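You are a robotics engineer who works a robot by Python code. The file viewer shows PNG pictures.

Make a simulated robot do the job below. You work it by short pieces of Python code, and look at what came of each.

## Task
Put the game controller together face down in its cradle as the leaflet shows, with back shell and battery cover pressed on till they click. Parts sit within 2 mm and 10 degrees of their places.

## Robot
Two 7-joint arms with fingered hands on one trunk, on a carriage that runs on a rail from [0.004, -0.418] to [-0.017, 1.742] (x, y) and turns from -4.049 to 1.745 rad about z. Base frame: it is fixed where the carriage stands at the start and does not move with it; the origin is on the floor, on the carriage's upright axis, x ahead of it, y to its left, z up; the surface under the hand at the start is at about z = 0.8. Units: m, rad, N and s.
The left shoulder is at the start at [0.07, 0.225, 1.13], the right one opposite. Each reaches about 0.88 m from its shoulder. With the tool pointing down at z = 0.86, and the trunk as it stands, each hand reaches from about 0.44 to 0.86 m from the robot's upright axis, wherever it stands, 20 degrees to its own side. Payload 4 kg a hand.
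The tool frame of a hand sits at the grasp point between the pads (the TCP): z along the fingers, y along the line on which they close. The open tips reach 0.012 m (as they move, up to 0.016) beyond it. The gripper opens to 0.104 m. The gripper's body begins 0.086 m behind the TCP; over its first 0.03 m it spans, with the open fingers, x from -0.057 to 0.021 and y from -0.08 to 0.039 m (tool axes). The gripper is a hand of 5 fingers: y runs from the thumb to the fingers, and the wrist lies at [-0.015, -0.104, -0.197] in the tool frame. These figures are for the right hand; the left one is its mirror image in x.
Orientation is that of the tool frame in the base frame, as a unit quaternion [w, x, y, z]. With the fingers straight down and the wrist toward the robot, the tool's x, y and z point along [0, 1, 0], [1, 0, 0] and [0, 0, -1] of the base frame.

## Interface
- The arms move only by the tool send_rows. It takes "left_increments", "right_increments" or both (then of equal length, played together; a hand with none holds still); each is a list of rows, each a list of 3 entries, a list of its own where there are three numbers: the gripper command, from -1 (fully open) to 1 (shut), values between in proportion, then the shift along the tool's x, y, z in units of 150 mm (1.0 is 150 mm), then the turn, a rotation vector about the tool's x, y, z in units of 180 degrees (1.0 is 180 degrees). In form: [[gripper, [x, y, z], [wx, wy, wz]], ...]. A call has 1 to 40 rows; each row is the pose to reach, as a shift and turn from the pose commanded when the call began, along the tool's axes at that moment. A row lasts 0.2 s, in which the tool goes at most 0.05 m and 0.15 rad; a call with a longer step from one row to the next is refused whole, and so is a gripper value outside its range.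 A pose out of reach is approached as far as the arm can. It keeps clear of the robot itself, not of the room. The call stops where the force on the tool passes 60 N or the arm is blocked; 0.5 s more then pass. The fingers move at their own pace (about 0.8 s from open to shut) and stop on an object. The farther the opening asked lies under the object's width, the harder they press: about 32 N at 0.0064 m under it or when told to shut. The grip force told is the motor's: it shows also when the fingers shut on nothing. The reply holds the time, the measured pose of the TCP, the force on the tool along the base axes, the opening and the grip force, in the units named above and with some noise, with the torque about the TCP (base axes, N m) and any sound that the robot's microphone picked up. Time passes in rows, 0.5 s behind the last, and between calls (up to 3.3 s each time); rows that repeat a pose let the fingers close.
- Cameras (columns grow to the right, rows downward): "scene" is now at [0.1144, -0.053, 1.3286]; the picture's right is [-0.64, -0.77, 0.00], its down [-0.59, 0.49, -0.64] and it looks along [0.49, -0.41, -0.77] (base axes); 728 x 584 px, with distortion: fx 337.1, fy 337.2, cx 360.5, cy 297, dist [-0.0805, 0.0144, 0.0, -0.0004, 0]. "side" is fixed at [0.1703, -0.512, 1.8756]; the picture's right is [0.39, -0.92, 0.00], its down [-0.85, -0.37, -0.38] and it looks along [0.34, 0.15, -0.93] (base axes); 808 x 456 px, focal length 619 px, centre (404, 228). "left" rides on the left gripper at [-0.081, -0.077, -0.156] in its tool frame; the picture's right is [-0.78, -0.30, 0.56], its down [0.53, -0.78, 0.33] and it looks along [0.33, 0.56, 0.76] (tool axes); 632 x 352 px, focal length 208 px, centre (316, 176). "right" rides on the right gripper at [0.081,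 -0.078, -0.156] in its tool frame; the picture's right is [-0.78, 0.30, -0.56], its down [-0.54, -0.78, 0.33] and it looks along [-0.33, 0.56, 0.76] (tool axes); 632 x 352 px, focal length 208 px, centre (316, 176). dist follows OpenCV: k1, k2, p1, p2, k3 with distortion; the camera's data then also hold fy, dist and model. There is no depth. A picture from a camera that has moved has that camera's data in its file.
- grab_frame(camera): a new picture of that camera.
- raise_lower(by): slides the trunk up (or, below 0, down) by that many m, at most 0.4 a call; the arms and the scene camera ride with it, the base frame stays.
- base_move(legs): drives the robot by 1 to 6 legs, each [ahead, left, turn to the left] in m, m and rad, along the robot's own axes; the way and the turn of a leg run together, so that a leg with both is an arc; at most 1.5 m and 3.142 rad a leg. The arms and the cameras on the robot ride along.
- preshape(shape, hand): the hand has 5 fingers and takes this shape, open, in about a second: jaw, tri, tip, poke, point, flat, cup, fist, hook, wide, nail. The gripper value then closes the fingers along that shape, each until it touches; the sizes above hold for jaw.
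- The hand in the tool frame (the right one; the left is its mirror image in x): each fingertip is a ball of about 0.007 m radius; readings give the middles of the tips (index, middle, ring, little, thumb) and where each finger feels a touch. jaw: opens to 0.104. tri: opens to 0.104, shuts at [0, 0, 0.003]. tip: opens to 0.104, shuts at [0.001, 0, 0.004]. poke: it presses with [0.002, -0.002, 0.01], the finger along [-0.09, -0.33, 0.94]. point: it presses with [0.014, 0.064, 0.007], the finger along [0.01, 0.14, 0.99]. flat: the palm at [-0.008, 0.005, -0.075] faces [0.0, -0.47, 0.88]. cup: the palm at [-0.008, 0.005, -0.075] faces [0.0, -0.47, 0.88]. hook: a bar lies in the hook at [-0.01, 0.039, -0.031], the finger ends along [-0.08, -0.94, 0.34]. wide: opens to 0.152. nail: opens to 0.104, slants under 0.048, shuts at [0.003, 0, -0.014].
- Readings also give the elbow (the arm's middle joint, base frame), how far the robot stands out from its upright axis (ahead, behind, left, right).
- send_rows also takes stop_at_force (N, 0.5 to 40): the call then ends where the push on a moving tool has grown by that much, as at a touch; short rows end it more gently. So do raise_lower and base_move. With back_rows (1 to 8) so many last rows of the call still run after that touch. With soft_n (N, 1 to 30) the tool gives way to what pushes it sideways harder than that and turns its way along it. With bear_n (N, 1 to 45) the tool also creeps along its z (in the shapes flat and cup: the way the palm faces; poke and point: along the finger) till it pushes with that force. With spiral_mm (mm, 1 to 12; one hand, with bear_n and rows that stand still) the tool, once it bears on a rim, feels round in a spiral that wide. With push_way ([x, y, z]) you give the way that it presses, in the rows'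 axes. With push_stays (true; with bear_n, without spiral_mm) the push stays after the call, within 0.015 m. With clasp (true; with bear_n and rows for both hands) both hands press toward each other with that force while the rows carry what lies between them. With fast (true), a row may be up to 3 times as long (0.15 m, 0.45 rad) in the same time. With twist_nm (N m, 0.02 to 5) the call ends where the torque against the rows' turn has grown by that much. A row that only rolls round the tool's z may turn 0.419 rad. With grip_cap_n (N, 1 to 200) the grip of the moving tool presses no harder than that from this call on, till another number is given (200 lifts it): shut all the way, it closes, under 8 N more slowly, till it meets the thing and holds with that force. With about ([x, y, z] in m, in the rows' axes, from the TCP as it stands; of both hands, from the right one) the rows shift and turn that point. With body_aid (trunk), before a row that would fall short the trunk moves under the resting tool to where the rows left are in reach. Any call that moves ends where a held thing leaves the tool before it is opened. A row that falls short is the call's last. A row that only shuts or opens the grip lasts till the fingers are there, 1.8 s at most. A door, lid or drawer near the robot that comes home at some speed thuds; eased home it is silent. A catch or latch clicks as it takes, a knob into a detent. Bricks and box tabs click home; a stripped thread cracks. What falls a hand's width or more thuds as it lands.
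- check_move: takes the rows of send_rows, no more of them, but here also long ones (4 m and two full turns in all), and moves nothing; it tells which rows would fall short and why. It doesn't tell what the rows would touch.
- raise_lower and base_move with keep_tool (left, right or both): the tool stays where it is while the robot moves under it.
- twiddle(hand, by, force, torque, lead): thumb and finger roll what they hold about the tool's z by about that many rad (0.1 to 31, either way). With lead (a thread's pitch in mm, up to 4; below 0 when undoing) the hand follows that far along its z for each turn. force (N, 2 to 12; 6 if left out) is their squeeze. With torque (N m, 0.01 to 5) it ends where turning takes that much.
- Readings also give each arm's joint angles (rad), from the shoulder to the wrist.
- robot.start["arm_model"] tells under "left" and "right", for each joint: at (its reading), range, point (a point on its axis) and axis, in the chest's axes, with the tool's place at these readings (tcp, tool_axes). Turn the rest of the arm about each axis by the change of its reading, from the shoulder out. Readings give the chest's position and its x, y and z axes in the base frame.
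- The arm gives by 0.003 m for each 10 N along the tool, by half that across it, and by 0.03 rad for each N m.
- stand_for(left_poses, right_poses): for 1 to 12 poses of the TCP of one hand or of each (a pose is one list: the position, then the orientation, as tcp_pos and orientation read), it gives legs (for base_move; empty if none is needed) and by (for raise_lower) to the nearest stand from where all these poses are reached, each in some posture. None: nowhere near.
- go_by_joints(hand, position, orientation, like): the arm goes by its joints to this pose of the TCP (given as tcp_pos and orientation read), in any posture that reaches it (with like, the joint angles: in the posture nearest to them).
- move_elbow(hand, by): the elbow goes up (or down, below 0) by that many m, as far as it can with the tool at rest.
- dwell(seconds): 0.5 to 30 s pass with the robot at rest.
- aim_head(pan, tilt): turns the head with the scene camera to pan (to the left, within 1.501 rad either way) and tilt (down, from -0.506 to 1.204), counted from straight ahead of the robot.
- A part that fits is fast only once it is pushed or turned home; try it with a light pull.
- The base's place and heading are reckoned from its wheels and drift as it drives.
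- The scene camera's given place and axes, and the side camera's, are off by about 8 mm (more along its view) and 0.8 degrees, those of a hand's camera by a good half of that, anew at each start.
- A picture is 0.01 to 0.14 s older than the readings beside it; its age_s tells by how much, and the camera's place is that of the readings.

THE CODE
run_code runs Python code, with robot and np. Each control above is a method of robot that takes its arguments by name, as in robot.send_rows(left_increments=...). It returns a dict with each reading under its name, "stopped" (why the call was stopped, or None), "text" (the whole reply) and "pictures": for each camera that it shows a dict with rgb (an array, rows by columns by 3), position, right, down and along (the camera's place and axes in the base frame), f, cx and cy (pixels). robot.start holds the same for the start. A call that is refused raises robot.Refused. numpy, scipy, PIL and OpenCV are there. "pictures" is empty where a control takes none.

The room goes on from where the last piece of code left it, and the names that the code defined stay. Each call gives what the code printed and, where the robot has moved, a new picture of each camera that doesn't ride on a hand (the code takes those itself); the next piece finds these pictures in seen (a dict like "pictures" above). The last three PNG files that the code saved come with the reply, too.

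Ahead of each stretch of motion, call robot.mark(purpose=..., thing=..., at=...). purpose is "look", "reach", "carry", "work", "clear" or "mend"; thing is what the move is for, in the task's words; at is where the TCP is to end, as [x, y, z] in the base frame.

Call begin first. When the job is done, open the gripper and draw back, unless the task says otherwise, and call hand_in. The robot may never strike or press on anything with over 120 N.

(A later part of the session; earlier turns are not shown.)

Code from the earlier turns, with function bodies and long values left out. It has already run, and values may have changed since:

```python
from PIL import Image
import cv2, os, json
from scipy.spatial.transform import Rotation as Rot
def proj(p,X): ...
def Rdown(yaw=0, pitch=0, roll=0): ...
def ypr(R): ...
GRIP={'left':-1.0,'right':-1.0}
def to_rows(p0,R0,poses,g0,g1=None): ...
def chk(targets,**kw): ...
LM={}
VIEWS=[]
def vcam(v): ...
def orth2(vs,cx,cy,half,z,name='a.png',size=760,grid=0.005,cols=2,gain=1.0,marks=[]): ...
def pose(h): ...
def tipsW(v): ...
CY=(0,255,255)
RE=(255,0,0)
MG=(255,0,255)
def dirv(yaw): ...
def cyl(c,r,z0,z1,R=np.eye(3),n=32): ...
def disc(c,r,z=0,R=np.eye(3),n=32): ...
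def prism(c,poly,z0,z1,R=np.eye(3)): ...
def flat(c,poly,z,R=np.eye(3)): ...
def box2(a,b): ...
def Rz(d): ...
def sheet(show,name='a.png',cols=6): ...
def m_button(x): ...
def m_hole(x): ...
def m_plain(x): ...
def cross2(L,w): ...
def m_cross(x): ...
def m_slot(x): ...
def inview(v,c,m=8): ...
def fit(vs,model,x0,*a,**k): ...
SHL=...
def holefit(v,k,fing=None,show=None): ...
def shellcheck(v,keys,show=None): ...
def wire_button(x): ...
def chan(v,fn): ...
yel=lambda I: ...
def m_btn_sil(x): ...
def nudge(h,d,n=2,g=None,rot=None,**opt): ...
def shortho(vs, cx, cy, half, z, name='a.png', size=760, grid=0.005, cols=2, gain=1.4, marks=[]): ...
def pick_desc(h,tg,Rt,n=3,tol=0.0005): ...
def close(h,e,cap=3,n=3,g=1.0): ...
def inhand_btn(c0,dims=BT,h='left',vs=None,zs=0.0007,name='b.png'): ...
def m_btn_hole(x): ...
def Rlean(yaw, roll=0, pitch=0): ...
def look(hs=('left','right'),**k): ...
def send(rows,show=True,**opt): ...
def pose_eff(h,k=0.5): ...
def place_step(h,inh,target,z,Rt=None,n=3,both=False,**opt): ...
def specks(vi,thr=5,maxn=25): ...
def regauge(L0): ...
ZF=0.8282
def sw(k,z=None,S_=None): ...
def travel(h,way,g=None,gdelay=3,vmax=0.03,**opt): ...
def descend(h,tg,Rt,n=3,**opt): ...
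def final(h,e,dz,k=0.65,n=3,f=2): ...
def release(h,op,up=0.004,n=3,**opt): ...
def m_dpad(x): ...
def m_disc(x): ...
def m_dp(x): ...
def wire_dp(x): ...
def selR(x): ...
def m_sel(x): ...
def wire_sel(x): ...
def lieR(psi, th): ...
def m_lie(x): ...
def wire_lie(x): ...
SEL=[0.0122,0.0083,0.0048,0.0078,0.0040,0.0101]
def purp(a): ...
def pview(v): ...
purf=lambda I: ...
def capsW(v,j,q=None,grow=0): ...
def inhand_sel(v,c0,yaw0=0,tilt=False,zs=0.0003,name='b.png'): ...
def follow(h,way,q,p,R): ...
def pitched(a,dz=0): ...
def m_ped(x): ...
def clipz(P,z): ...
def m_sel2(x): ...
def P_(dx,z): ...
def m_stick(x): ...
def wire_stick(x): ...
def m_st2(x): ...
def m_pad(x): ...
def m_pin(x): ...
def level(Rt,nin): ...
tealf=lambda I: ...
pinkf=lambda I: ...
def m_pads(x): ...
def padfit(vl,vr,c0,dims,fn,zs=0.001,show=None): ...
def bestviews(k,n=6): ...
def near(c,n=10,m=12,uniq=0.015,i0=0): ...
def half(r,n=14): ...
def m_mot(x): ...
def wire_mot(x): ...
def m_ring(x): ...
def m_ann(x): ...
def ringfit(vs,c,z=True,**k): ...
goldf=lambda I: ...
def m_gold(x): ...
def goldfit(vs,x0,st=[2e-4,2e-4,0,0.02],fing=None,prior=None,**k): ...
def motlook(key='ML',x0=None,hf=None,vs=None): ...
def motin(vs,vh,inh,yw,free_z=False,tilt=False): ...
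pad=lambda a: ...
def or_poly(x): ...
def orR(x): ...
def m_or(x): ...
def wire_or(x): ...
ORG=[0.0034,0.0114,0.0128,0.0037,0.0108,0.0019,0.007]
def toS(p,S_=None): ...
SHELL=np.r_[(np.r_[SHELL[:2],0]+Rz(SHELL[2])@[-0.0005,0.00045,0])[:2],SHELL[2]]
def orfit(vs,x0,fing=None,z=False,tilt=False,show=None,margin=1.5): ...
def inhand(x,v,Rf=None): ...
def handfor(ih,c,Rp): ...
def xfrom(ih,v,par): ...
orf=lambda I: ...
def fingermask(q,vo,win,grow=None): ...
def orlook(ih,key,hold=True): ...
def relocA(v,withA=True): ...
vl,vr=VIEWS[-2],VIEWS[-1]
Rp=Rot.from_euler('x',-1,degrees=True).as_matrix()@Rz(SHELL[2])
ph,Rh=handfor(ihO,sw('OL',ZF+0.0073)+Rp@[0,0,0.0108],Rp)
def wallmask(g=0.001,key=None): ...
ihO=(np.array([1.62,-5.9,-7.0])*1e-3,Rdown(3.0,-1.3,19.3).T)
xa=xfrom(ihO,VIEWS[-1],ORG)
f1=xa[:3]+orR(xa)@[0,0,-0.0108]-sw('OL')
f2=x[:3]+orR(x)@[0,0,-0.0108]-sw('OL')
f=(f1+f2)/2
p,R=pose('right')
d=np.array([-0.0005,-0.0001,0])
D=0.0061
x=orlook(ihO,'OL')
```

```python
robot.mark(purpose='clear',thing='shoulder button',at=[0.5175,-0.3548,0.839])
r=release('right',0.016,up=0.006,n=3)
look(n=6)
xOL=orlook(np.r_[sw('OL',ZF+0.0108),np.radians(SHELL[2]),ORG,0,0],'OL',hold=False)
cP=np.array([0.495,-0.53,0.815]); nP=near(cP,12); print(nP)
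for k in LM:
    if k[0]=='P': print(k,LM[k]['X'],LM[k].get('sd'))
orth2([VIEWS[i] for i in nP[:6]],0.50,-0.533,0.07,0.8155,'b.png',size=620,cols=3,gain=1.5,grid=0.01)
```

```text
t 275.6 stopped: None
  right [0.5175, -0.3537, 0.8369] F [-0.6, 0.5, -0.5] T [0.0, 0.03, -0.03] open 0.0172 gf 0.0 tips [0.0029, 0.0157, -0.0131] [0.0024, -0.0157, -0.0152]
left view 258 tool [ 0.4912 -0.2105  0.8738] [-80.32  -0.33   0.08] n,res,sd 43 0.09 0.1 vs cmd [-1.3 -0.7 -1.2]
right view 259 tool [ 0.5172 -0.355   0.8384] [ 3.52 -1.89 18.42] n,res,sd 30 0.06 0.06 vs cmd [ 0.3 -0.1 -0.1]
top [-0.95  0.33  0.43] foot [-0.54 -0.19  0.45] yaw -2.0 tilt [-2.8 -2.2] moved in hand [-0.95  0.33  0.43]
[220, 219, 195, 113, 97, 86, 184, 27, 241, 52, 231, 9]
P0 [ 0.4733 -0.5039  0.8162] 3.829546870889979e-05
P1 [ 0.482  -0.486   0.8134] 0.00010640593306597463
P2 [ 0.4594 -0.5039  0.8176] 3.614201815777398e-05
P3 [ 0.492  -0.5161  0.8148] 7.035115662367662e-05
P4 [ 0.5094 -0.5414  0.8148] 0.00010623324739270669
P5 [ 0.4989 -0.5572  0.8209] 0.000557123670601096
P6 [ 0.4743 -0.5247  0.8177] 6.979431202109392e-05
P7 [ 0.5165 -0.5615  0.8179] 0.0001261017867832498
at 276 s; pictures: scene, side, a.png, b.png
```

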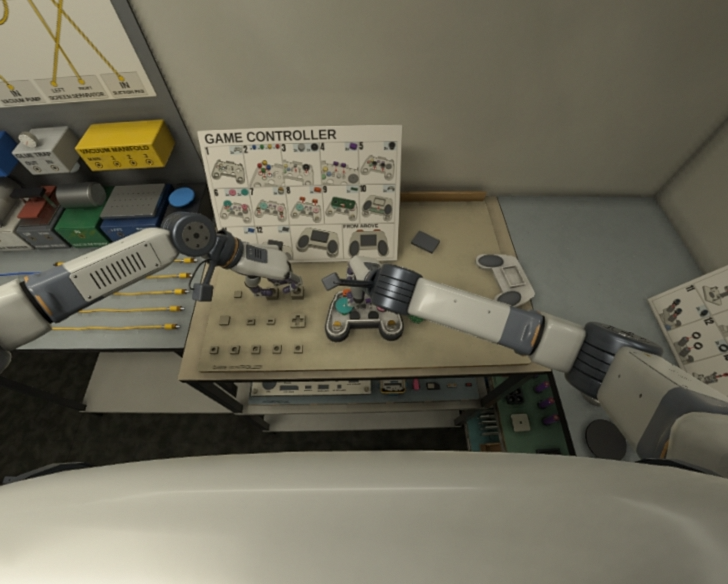

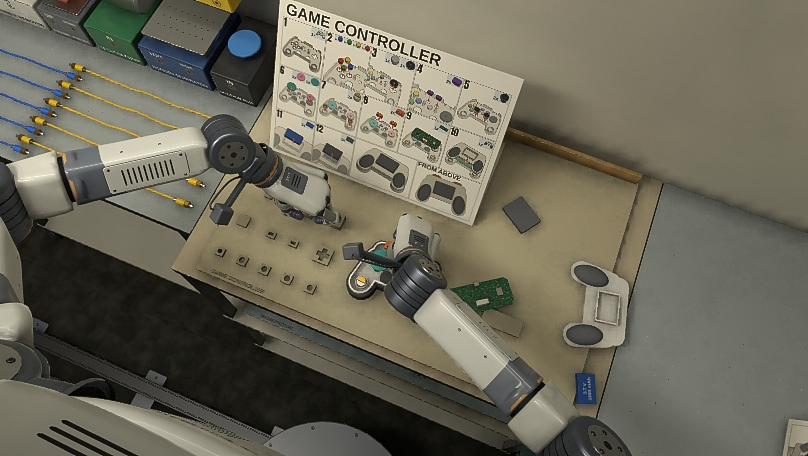

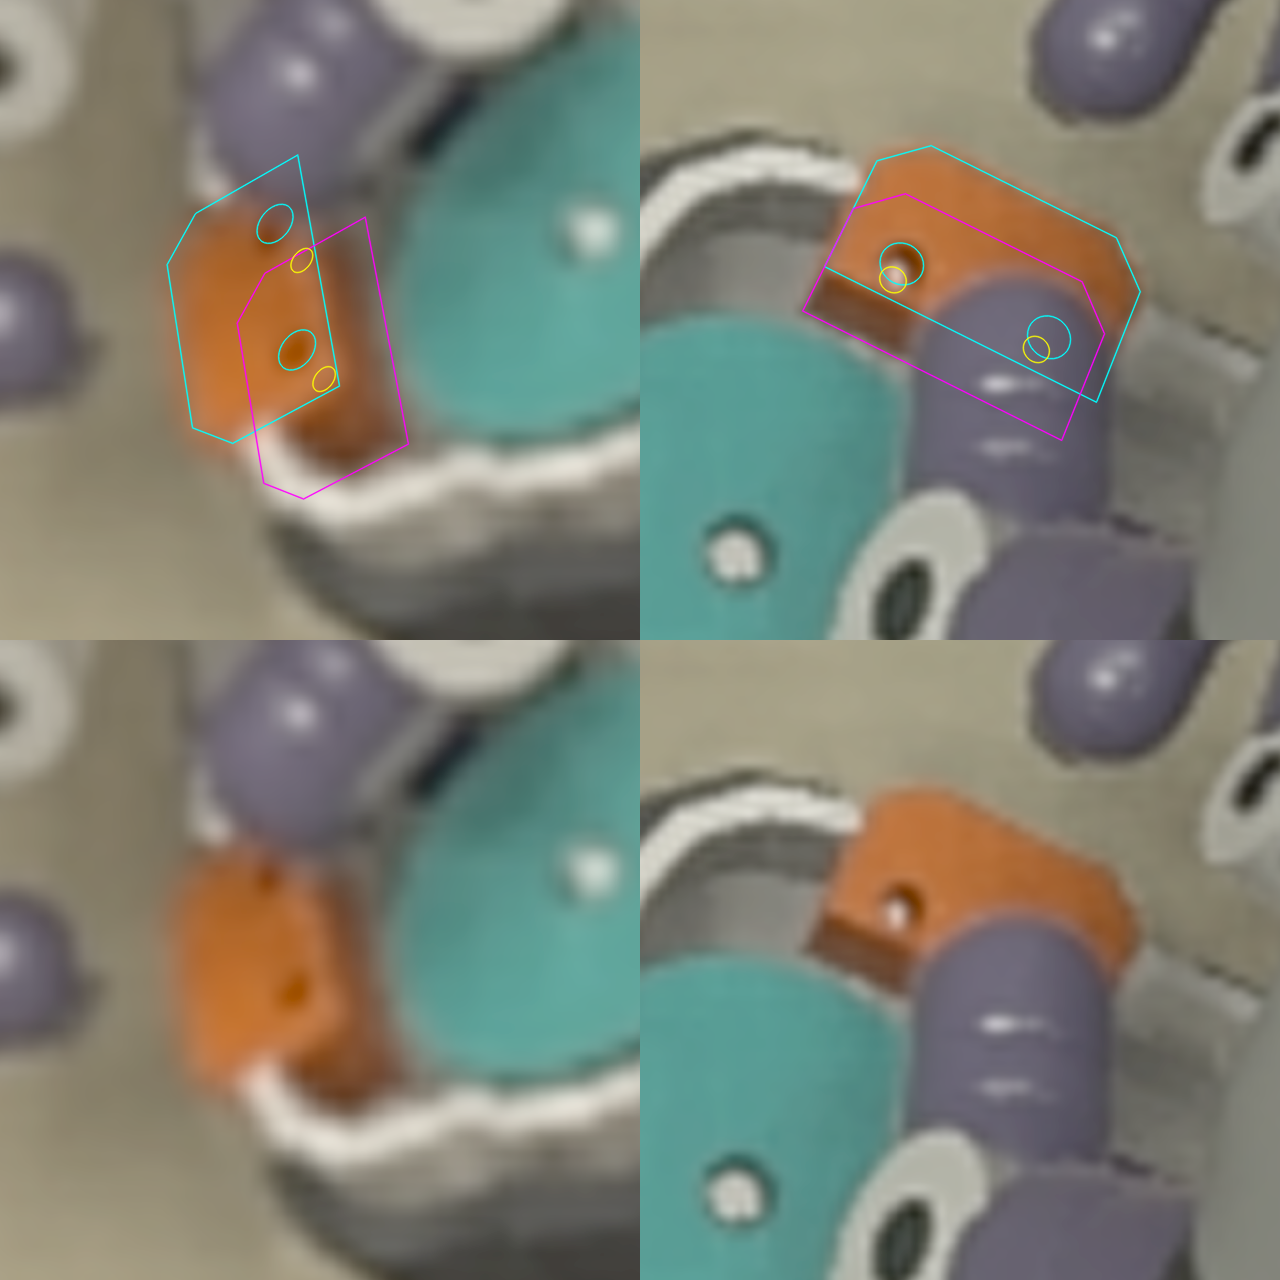

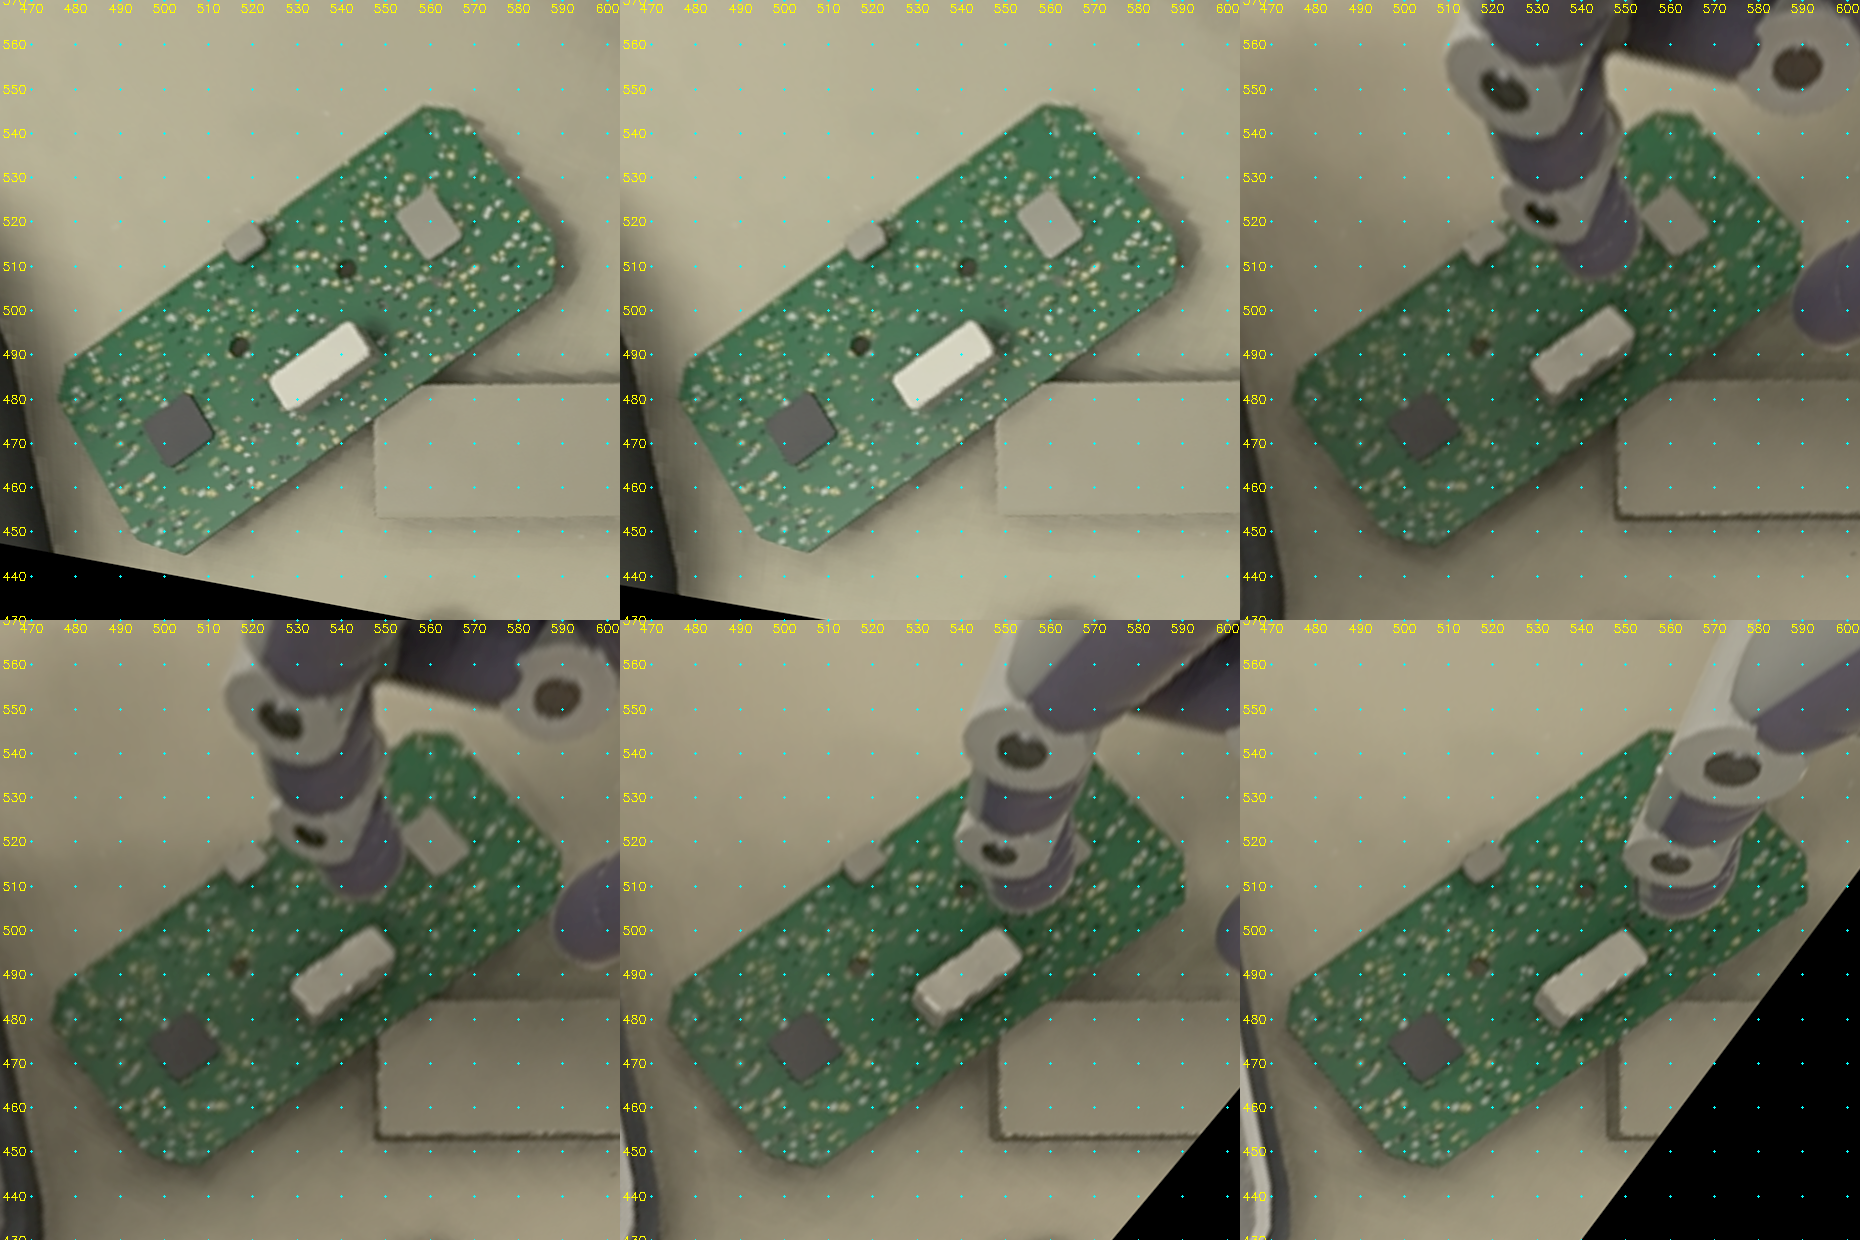

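```python
from scipy.optimize import least_squares
def plimg(v,c,R,hx,hy,res=0.00025,z=0):
    q=vcam(v); X,Y=np.meshgrid(np.arange(hx[1],hx[0]-1e-9,-res),np.arange(hy[1],hy[0]-1e-9,-res),indexing='ij')
    W=np.c_[X.ravel(),Y.ravel(),np.full(X.size,z)]@R.T+c
    uv=proj(q,W).reshape(*X.shape,2).astype(np.float32); return cv2.remap(q['f32'],uv[...,0],uv[...,1],cv2.INTER_CUBIC),X,Y
def poseR(x): return Rot.from_rotvec([x[4],x[5],0]).as_matrix()@Rz(np.degrees(x[3]))
vsP=[VIEWS[i] for i in (220,219,195,217,216,231,233,16)]
xP=np.array([0.5008,-0.5290,0.8150,np.radians(36),0,0]); ax=dirv(36+90)*np.radians(7); xP[4:6]=ax[:2]
def hp(I): g=I.mean(2); return cv2.GaussianBlur(g,(0,0),1.6)-cv2.GaussianBlur(g,(0,0),8)
def planecost(x,pairs):
    R=poseR(x); ims={}; out=[]
    for i in set(sum(pairs,())):
        I,X,Y=plimg(vsP[i],x[:3],R,(-0.024,0.018),(-0.05,0.05),0.00035); gm=(I[...,1]>I[...,0]*1.12).astype(np.float32); gm=cv2.GaussianBlur(gm,(0,0),7)>0.6
        a=hp(I); ims[i]=(a/np.sqrt(cv2.GaussianBlur(a*a,(0,0),12)+2),gm)
    return [float((ims[i][0]*ims[j][0])[ims[i][1]&ims[j][1]].mean()) for i,j in pairs]
pairs=[(0,2),(1,2),(0,3),(1,3),(2,3),(2,4),(0,4),(2,5),(2,6)]
from scipy.optimize import minimize
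f=lambda p:-np.sum(planecost(np.r_[xP[:2],xP[2]+p[0]*1e-3,xP[3],xP[4]+p[1]*0.03,xP[5]+p[2]*0.03],pairs))
o=minimize(f,[0,0,0],method='Nelder-Mead',options=dict(initial_simplex=[[0,0,0],[.7,0,0],[0,.7,0],[0,0,.7]],xatol=0.02,fatol=1e-3))
xP[2]+=o.x[0]*1e-3; xP[4:6]+=o.x[1:]*0.03; print(xP,np.degrees(xP[3:]),np.round(planecost(xP,pairs),2))
def showpl(vs,c,R,hx,hy,res,name,cols=2,z=0,grid=0.005):
    ims=[]
    for v in vs:
        I,X,Y=plimg(v,c,R,hx,hy,res,z); im=np.clip(255*(np.clip(I,0,255)/255)**0.7,0,255).astype(np.uint8).copy()
        for gx in np.arange(np.ceil(hx[0]/grid)*grid,hx[1],grid):
            r_=int(round((hx[1]-gx)/res)); cv2.putText(im,'%.0f'%(gx*1000),(2,r_+4),0,.4,(255,255,0),1)
            for gy in np.arange(np.ceil(hy[0]/grid)*grid,hy[1],grid): cv2.circle(im,(int(round((hy[1]-gy)/res)),r_),1,(255,0,0),-1)
        for gy in np.arange(np.ceil(hy[0]/(2*grid))*2*grid,hy[1],2*grid): cv2.putText(im,'%.0f'%(gy*1000),(int(round((hy[1]-gy)/res))-10,12),0,.4,(255,255,0),1)
        ims.append(im)
    while len(ims)%cols: ims.append(ims[0]*0)
    Image.fromarray(np.vstack([np.hstack(ims[i:i+cols]) for i in range(0,len(ims),cols)])).save(name)
showpl(vsP[:6],xP[:3],poseR(xP),(-0.035,0.03),(-0.065,0.065),0.00014,'a.png')
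```

```text
[ 0.5008 -0.529   0.8152  0.6283 -0.0912  0.1227] [36.     -5.2239  7.0297] [0.75 0.74 0.61 0.64 0.62 0.7  0.69 0.   0.29]
at 276 s; pictures: a.png
```

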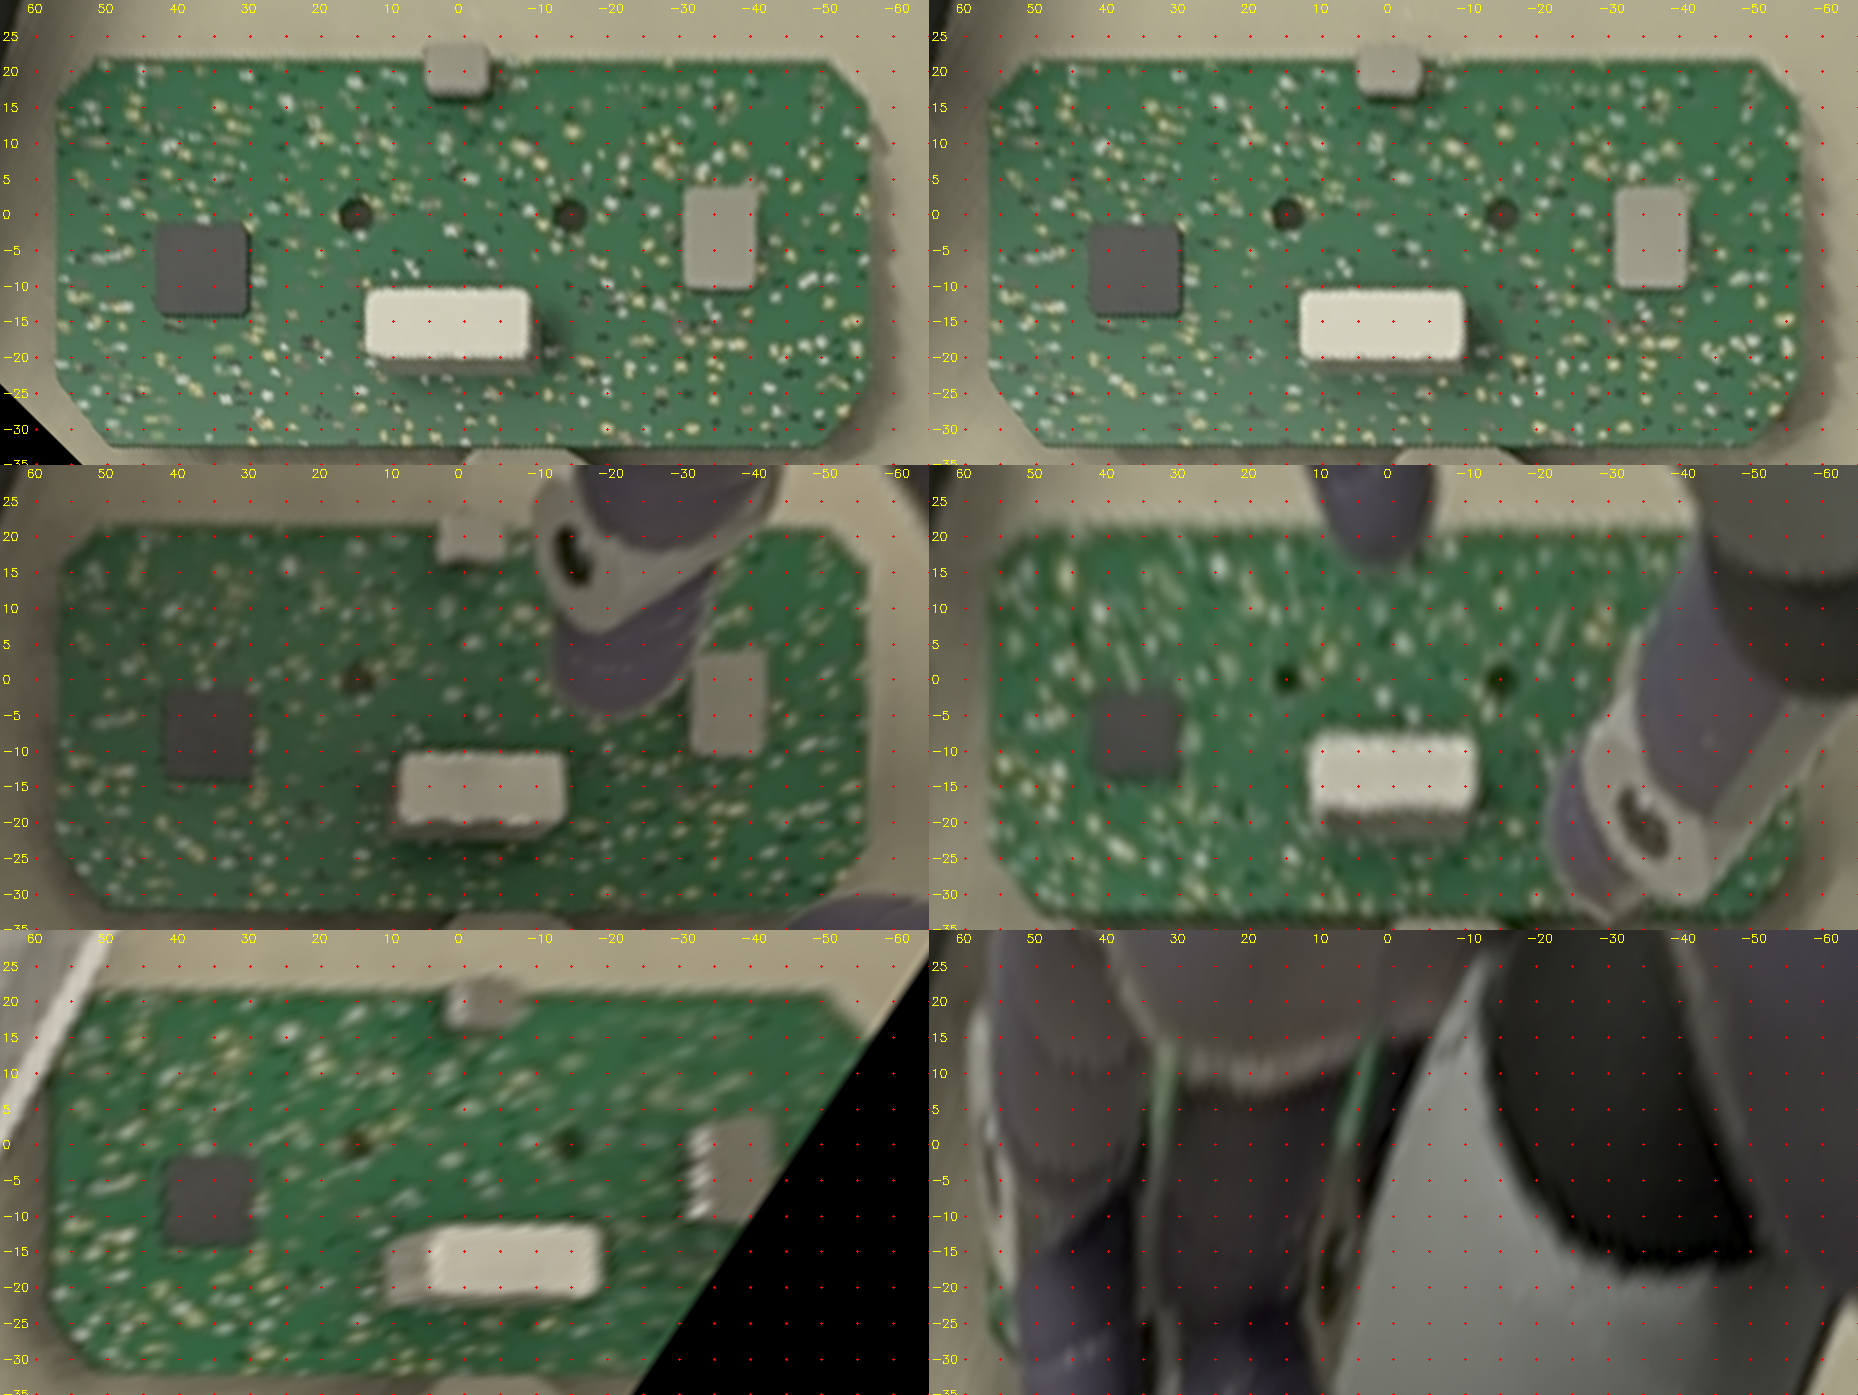

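```python
RP_=poseR(xP); cP=xP[:3].copy()
def m_con(x):
    c=x[:3]; R=RP_; return [prism(c,box2(x[3],x[4]),-x[5],0,R),flat(c,box2(x[3],x[4]),0,R)]
sh=[]
xc=fit([VIEWS[i] for i in (220,219,195,217,216,184,97)],m_con,np.r_[cP+RP_@[-0.0172,0,0.0055],0.0095,0.022,0.0055],[2e-4]*6,show=sh,iters=14,margin=2)
lc=RP_.T@(xc[:3]-cP); print('connector top local',lc*1000,xc[3:]*1000)
m_hole=lambda x:[disc(x[:3],x[3],0,RP_)]
hs=[]
for s in (1,-1):
    h=fit([VIEWS[i] for i in (220,219,217,216)],m_hole,np.r_[cP+RP_@[0,s*0.015,0],0.0023],[2e-4,2e-4,0,1e-4],iters=12,margin=1.5,verbose=False); hs.append(RP_.T@(h[:3]-cP)); print('hole',hs[-1]*1000,h[3]*1000)
def m_post(x):
    c=x[:3]; return [cyl(c,x[5],-(c[2]-ZF),-x[4]),disc(c,x[5],-x[4]),cyl(c,x[3],-x[4],0),disc(c,x[3])]
for ids in ([188,189,174,184,216,217,218],[229,235,237,243,242,258,223]):
  for s in (1,-1):
    y=fit([VIEWS[i] for i in ids],m_post,np.r_[sw((-0.001,s*0.015),ZF+0.014),0.0018,0.006,0.0032],[2e-4]*3+[1e-4,2e-4,1e-4],iters=14,margin=1.5,verbose=False,show=sh if s==1 else None); print('post',toS(y[:3])*1000,y[3:]*1000)
sh=[cv2.resize(a,None,fx=.7,fy=.7) for a in sh]
while len(sh)%7: sh.append(sh[0]*0)
Image.fromarray(np.vstack([np.hstack(sh[i:i+7]) for i in range(0,len(sh),7)])).save('a.png')
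```

```text
fit [0.48691, -0.53884, 0.82378, 0.00904, 0.02217, 0.00534] sd [0.01, 0.01, 0.02, 0.01, 0.02, 0.05] rms [np.float64(5.0), np.float64(5.0), np.float64(5.0), np.float64(5.7), np.float64(5.6), np.float64(5.0), np.float64(5.0)]
connector top local [-18.118    0.1933   5.8427] [ 9.0398 22.1724  5.3371]
hole [-0.1    15.0864 -0.0153] 2.4096654273931053
hole [ -0.082  -14.9508  -0.0126] 2.460252331814935
post [-1.5347 14.7871 15.9589] [1.782  7.4777 3.2765]
post [ -1.4617 -15.4621  15.4005] [1.8114 7.0446 3.3912]
post [-1.8595 15.1931 15.7629] [1.9053 7.2887 3.4836]
post [ -1.9922 -14.9674  15.5812] [1.6921 7.0116 3.4331]
at 276 s; pictures: a.png
```

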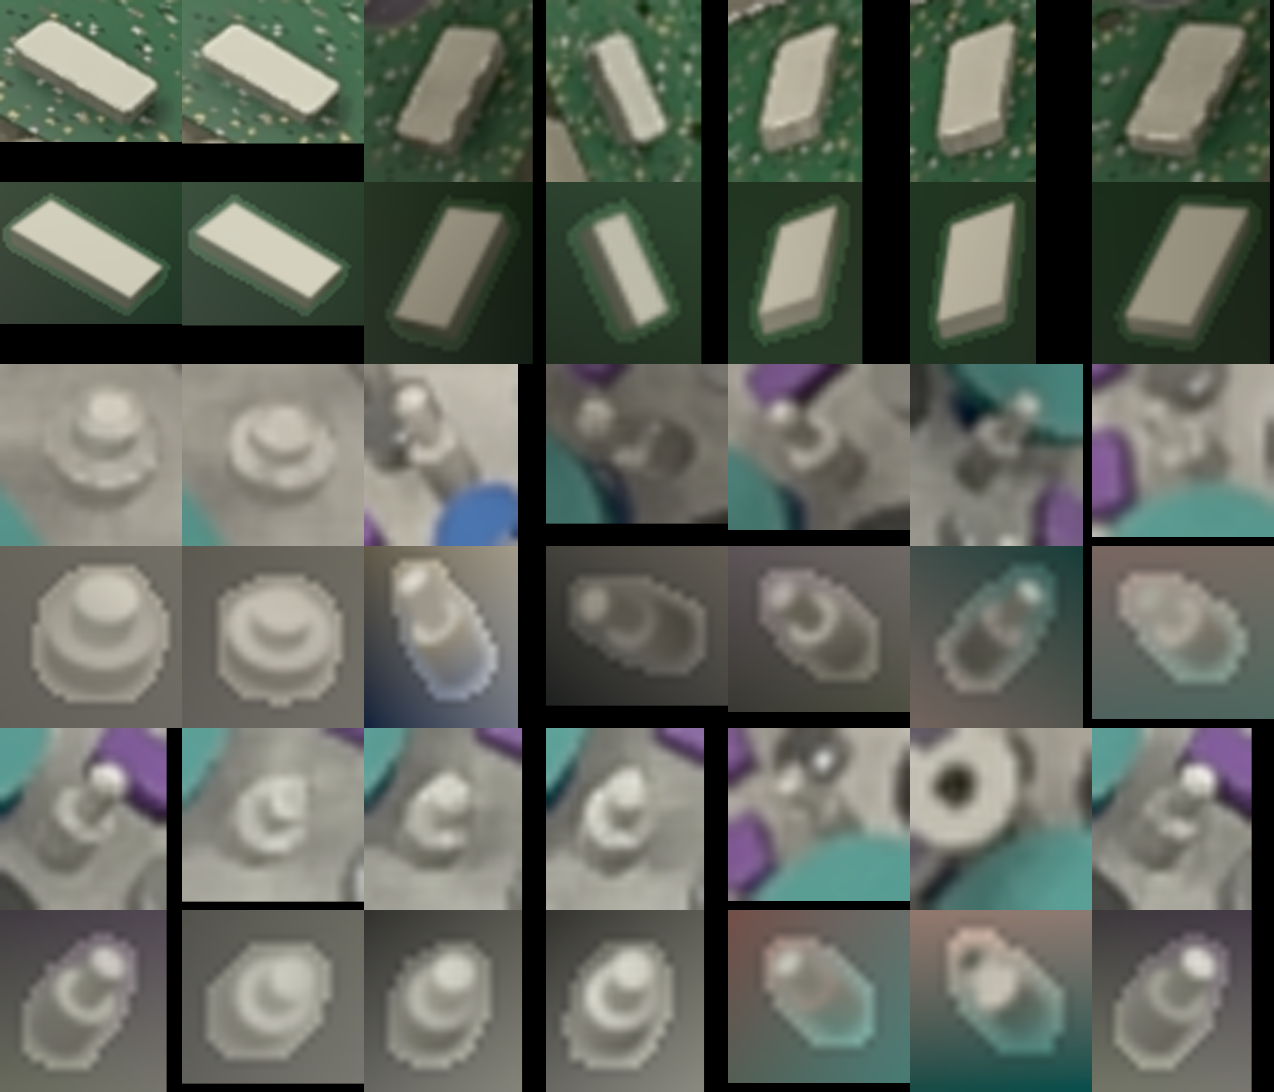

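```python
cP=xP[:3]+RP_@np.r_[(hs[0]+hs[1])[:2]/2,0]; RP_=RP_@Rz(np.degrees(np.arctan2(-(hs[0]-hs[1])[0],(hs[0]-hs[1])[1])))
PH=((-0.035,0.025),(-0.06,0.06)); PRES=0.0003
def hpn(I,s=1.3):
    g=I[...,0]*0.6+I[...,1]*0.4; a=cv2.GaussianBlur(g,(0,0),s)-cv2.GaussianBlur(g,(0,0),9); return a/np.sqrt(cv2.GaussianBlur(a*a,(0,0),12)+3)
I0,PX,PY=plimg(VIEWS[220],cP,RP_,*PH,PRES); I1=plimg(VIEWS[219],cP,RP_,*PH,PRES)[0]
def pmask(X,Y):
    m=(X>-0.031)&(X<0.020)&(np.abs(Y)<0.055)&(np.abs(Y)+np.abs(X+0.0055)<0.073)
    for (x0,x1,y0,y1) in ((-0.026,-0.007,-0.017,0.017),(-0.016,0.001,0.027,0.045),(-0.012,0.006,-0.044,-0.029),(0.014,0.03,-0.007,0.007)): m&=~((X>x0)&(X<x1)&(Y>y0)&(Y<y1))
    for s in (1,-1): m&=np.hypot(X,Y-s*0.015)>0.0035
    return m
PM=pmask(PX,PY); PT=I0
def pcbobs(v,c,R,sr=8):
    q=vcam(v); I=plimg(v,c,R,*PH,PRES)[0]; px=np.linalg.norm(q['position']-c)/q['f']/PRES
    A=hpn(I); T=hpn(PT,max(1.3,0.55*px)); G=cv2.GaussianBlur(I,(0,0),5); gm=(G[...,1]>G[...,0]*1.1)&(G[...,1]>G[...,2]*1.08)
    out=[]; h=20
    for i in range(h+sr,A.shape[0]-h-sr,16):
        for j in range(h+sr,A.shape[1]-h-sr,16):
            m=(PM&gm)[i-h:i+h+1,j-h:j+h+1].astype(np.float32)
            if m.mean()<0.65: continue
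            t=T[i-h:i+h+1,j-h:j+h+1]*m; a=A[i-h-sr:i+h+sr+1,j-h-sr:j+h+sr+1]
            s=cv2.matchTemplate(a,t,cv2.TM_CCORR)/np.sqrt(cv2.matchTemplate(a*a,m,cv2.TM_CCORR)*(t*t).sum()+1e-6)
            k,l=np.unravel_index(s.argmax(),s.shape)
            if s[k,l]<0.5 or min(k,l)==0 or max(k,l)==2*sr: continue
            dk=0.5*(s[k-1,l]-s[k+1,l])/(s[k-1,l]-2*s[k,l]+s[k+1,l]); dl=0.5*(s[k,l-1]-s[k,l+1])/(s[k,l-1]-2*s[k,l]+s[k,l+1])
            L=np.array([PX[i,j],PY[i,j],0]); Lm=L-np.array([k-sr+dk,l-sr+dl,0])*PRES
            out.append((L,proj(q,c+R@Lm)[0],s[k,l]))
    return out
def pcbfit(vs,c,R,srs=(14,6,4),show=True):
    c=np.array(c); 
    for sr in srs:
        ob=[(vcam(v),pcbobs(v,c,R,sr)) for v in vs]; ob=[(q,np.array([a[0] for a in o]),np.array([a[1] for a in o])) for q,o in ob if len(o)>2]
        if not ob: print('lost'); return c,R
        def res(p):
            Rn=Rot.from_rotvec(p[3:]).as_matrix()@R; return np.concatenate([(proj(q,L@Rn.T+c+p[:3])-uv).ravel()/0.15 for q,L,uv in ob]+[p[:3]/0.004,p[3:]/0.1])
        s=least_squares(res,np.zeros(6),loss='cauchy',x_scale=[1e-3]*3+[0.02]*3); c=c+s.x[:3]; R=Rot.from_rotvec(s.x[3:]).as_matrix()@R
    sd=np.sqrt(np.diag(np.linalg.inv(s.jac.T@s.jac)))
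    if show: print('pcb n',[len(o[1]) for o in ob],'res px',round(np.median(np.abs(s.fun[:-6]))*0.15,2),'sd',(sd[:3]*1000).round(2),np.degrees(sd[3:]).round(2))
    return c,R
for ids in ([195],[217],[216],[221],[216,217]):
    c,R_=pcbfit([VIEWS[i] for i in ids],cP+[0.001,-0.001,0.001],Rz(1)@RP_); print(ids,((c-cP)*1000).round(2),np.degrees(Rot.from_matrix(R_@RP_.T).as_rotvec()).round(2))
def wire_pcb(c,R):
    cl=lambda a:np.vstack([a,a[:1]]); P=np.array([[-.0325,-.05],[-.024,-.057],[.016,-.057],[.0215,-.051],[.0215,.051],[.016,.057],[-.024,.057],[-.0325,.05]])
    return [(cl(flat(c,P,0,R)),CY),(cl(flat(c+R@LCON,box2(0.009,0.022),0,R)),RE)]+[(cl(disc(c+R@[0,s*0.015,0],0.00245,0,R)),MG) for s in (1,-1)]
LCON=RP_.T@(xc[:3]-cP); print(LCON)
RinP=Rdown(3.5,-2,17).T; ihC=np.array([-0.001,-0.0014,-0.0095]); ihP=(ihC-RinP@LCON,RinP)
tg,RG=handfor(ihP,cP,RP_); print(tg,ypr(RG))
p,R=pose('right')
wr=[(p+[0,0,0.024],Rdown(5,-1,18)),(tg+[0.004,0.03,0.05],Rz(-8)@RG),(tg+[0,0,0.014],RG)]
chk({'right':wr+[(tg,RG)]})
```

```text
pcb n [125] res px 0.03 sd [0.04 0.01 0.09] [0.07 0.1  0.03]
[195] [ 0.45 -0.15 -0.61] [ 0.08 -0.22 -0.09]
pcb n [108] res px 0.06 sd [0.1 0.1 0.2] [0.15 0.16 0.09]
[217] [ 0.43 -0.14 -0.53] [ 0.23 -0.05 -0.01]
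pcb n [125] res px 0.05 sd [0.15 0.12 0.17] [0.1  0.08 0.03]
[216] [ 0.7  -0.58 -0.83] [-0.   -0.26 -0.12]
pcb n [152] res px 0.02 sd [0.01 0.02 0.05] [0.06 0.07 0.02]
[221] [ 0.54 -0.32 -0.26] [0.01 0.1  0.05]
pcb n [125, 108] res px 0.06 sd [0.02 0.02 0.03] [0.08 0.07 0.02]
[216, 217] [ 0.31 -0.24 -0.36] [ 0.11 -0.16 -0.12]
[-0.018   0.0001  0.0058]
[ 0.4848 -0.5357  0.8149] [39.5529  6.7468 17.4472]
every row is in reach
right fingertips at the last pose, as now bent (base frame): [[0.498, -0.526, 0.827], [0.499, -0.552, 0.858], [0.509, -0.568, 0.861], [0.517, -0.578, 0.863], [0.475, -0.546, 0.831]]
at 276 s; pictures: scene, side
```

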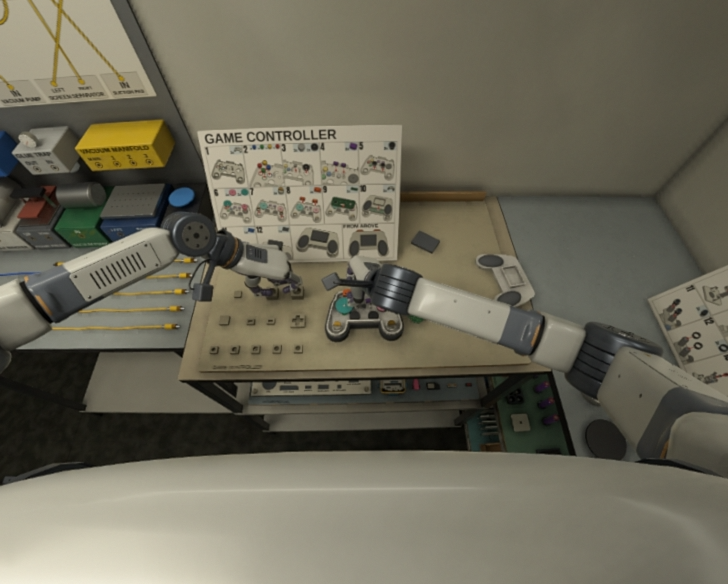

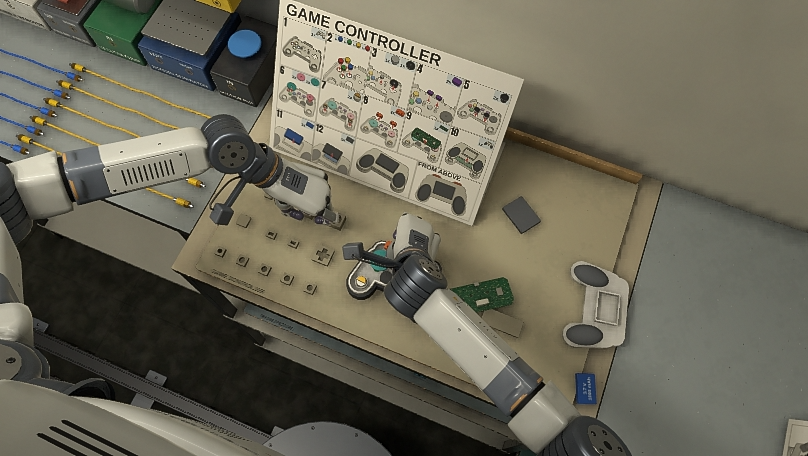

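```python
g=cv2.GaussianBlur(PT[...,1],(0,0),1)
for s in (1,-1):
    m=np.hypot(PX,PY-s*0.015)<0.0034; w=np.clip(np.percentile(g[m],75)-g,0,30)*m; print('hole in template',(PX*w).sum()/w.sum()*1000,(PY*w).sum()/w.sum()*1000)
_po=pcbobs
def pcbobs(v,c,R,sr=8): return [(L*0.998,uv,s) for L,uv,s in _po(v,c,R,sr)]
cP,RP_=pcbfit([VIEWS[i] for i in (195,216,217)],cP,RP_)
for key,ids,y0 in (('E2',[243],8),('E2',[241],8),('E2',[237],8),('E1',[243],0),('E1',[237],0)):
    x0=np.r_[sw(key,ZF+0.0048),np.radians(-89.5+y0),SEL,0,0]; x0[4:6]=[0.0123,0.0085]
    x=fit([VIEWS[i] for i in ids],lambda x:m_sel(x)[1:],x0,[2e-4,2e-4,0,0.02,2e-4,2e-4,2e-4,0,0,0,0,0],iters=14,margin=2.5,verbose=False)
    print(key,ids,round(np.degrees(x[3])+90-SHELL[2],1),(toS(x[:3])[:2]-SHL[key])*1000,x[4:7]*1000)
shortho([VIEWS[i] for i in (243,259,229,218)],-0.012,0.0,0.082,ZF+0.006,'a.png',size=900,cols=2,grid=0.01)
```

```text
hole in template 0.10059730449140482 15.185213999265
hole in template -0.03947123306449523 -14.844873431894213
pcb n [125, 125, 108] res px 0.05 sd [0.02 0.01 0.02] [0.05 0.05 0.02]
E2 [243] 8.9 [ 0.0749 -0.4373] [12.4248  8.3364  4.7713]
E2 [241] 8.4 [-0.0294 -0.2437] [12.1529  8.2777  4.9428]
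E2 [237] 8.4 [ 0.0072 -0.4118] [12.5576  8.3276  4.473 ]
E1 [243] 2.2 [0.0222 0.1927] [13.5879  8.5881  3.984 ]
E1 [237] 2.4 [0.1061 0.489 ] [12.6781  8.3495  4.3156]
at 276 s; pictures: a.png
```

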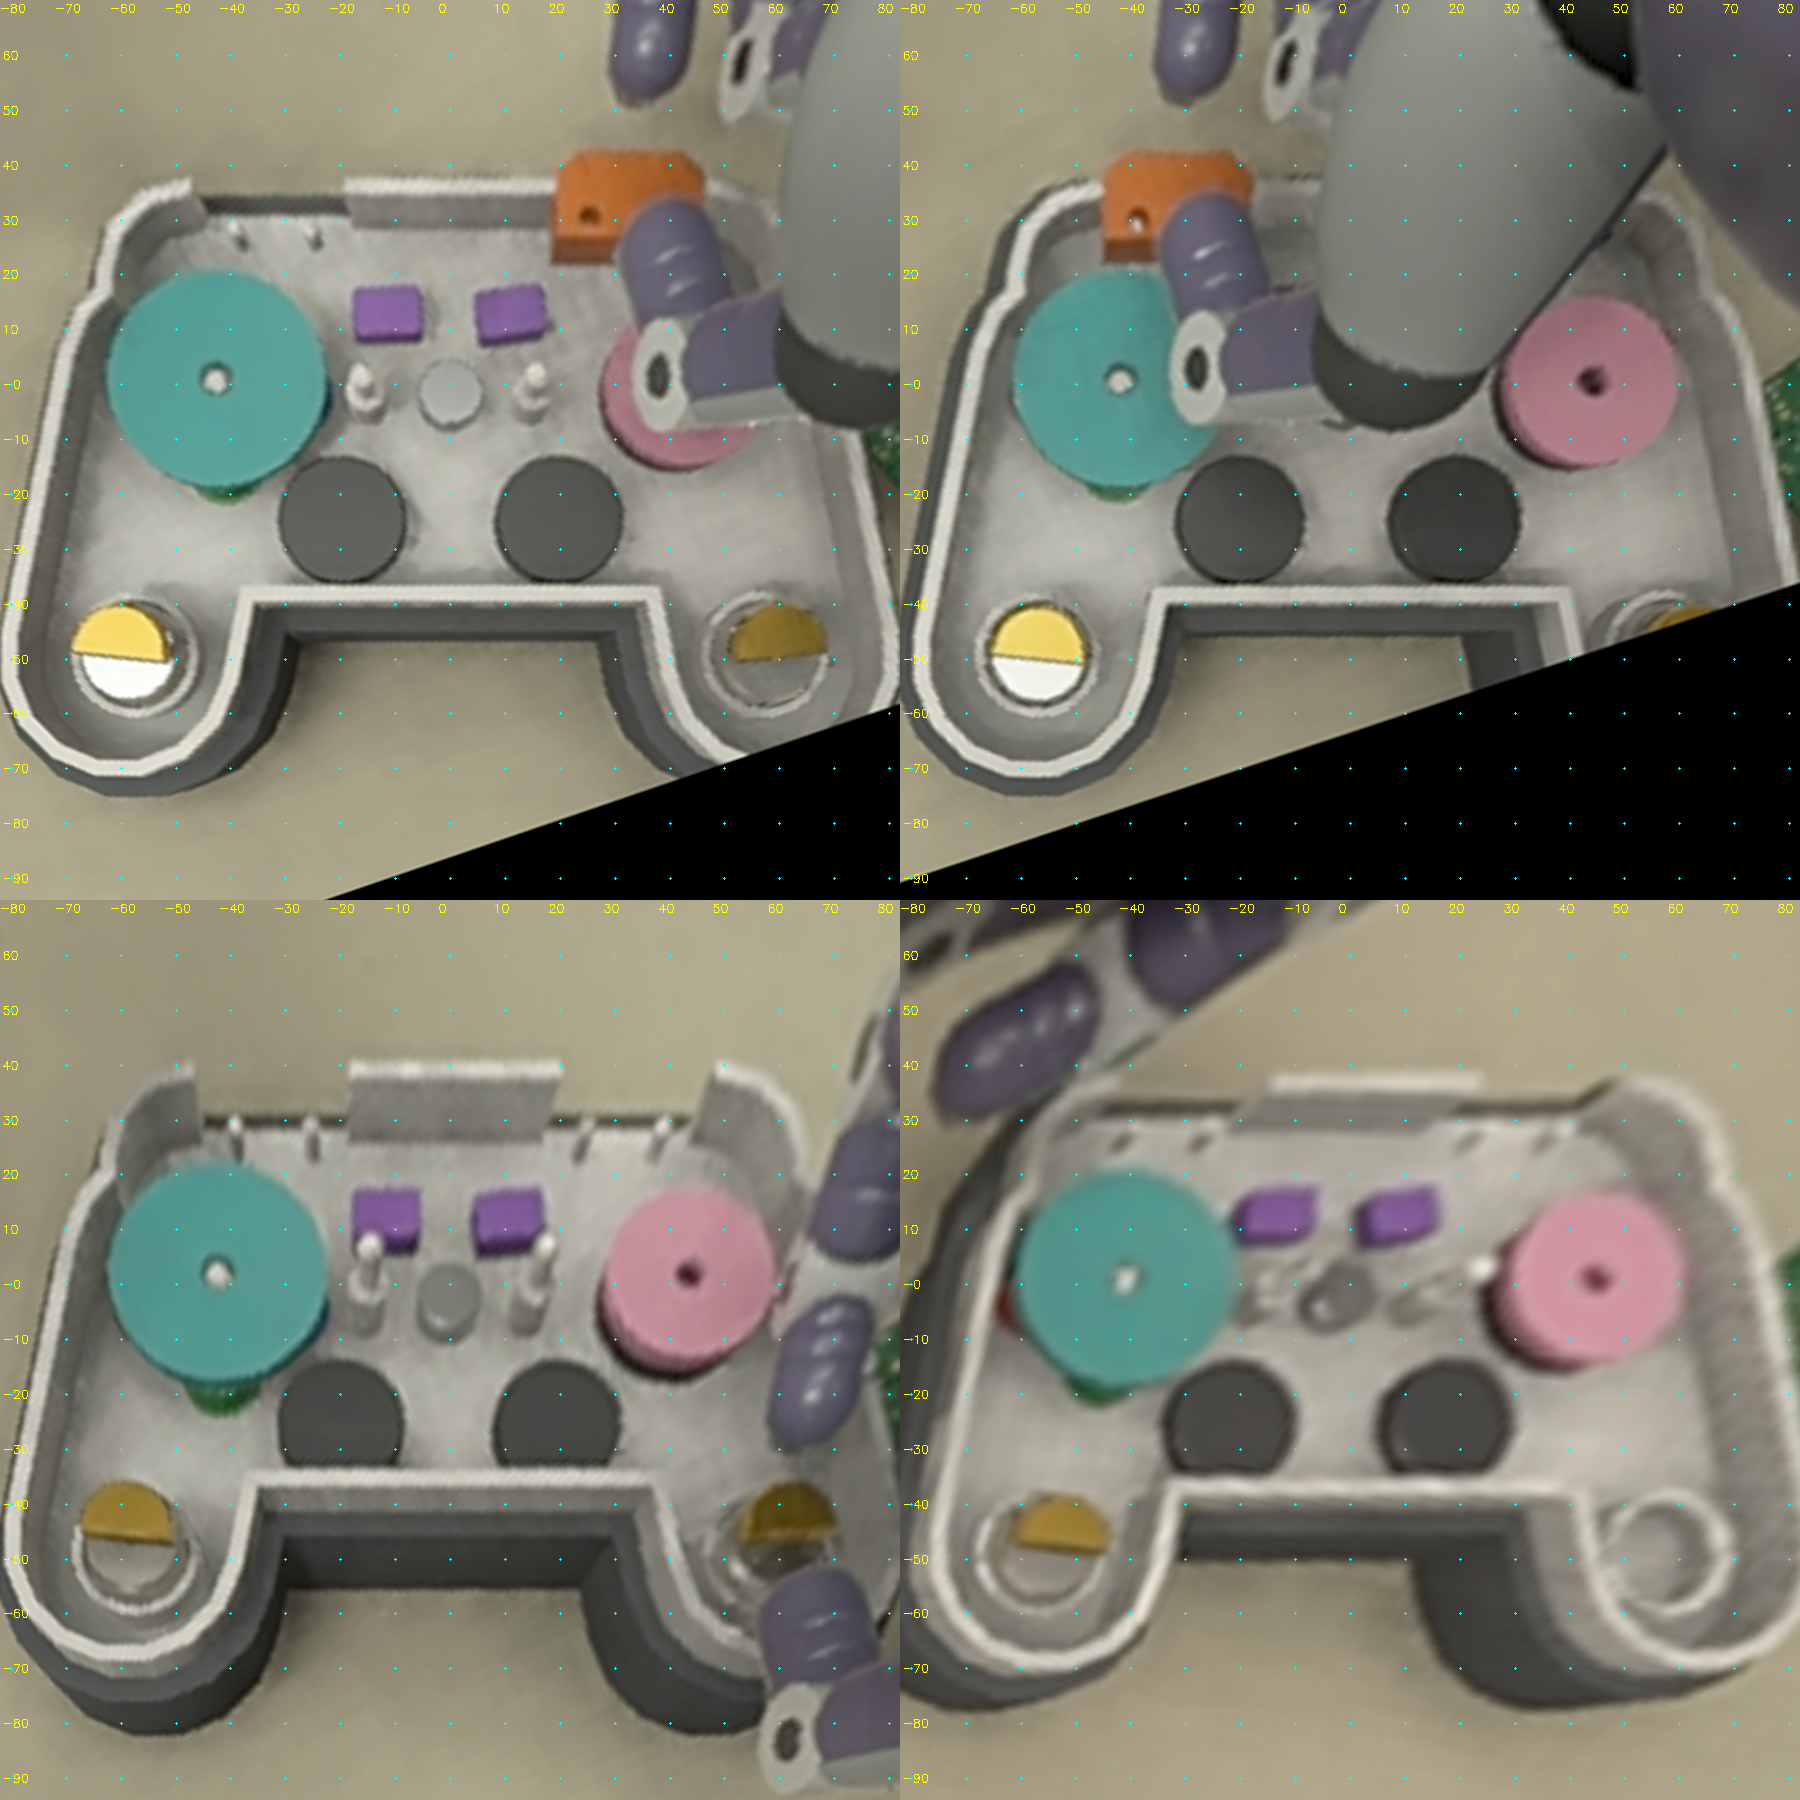

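```python
cE=sw('E2',ZF); ds=sorted([(np.linalg.norm(vcam(w)['position']-cE),i) for i,w in enumerate(VIEWS) if 55<i<150 and 't' in w and inview(w,cE,12)])
ids=[]
for d,i in ds:
    if all(np.linalg.norm(vcam(VIEWS[i])['position']-vcam(VIEWS[j])['position'])>0.012 for j in ids): ids.append(i)
print(ids[:12])
shortho([VIEWS[i] for i in ids[:12]],0.014,0.0,0.022,ZF,'a.png',size=440,cols=4,grid=0.002)
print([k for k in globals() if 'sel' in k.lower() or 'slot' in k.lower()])
```

```text
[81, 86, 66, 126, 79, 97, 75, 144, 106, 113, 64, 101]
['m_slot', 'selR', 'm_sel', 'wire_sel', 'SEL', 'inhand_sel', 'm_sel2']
at 276 s; pictures: a.png
```

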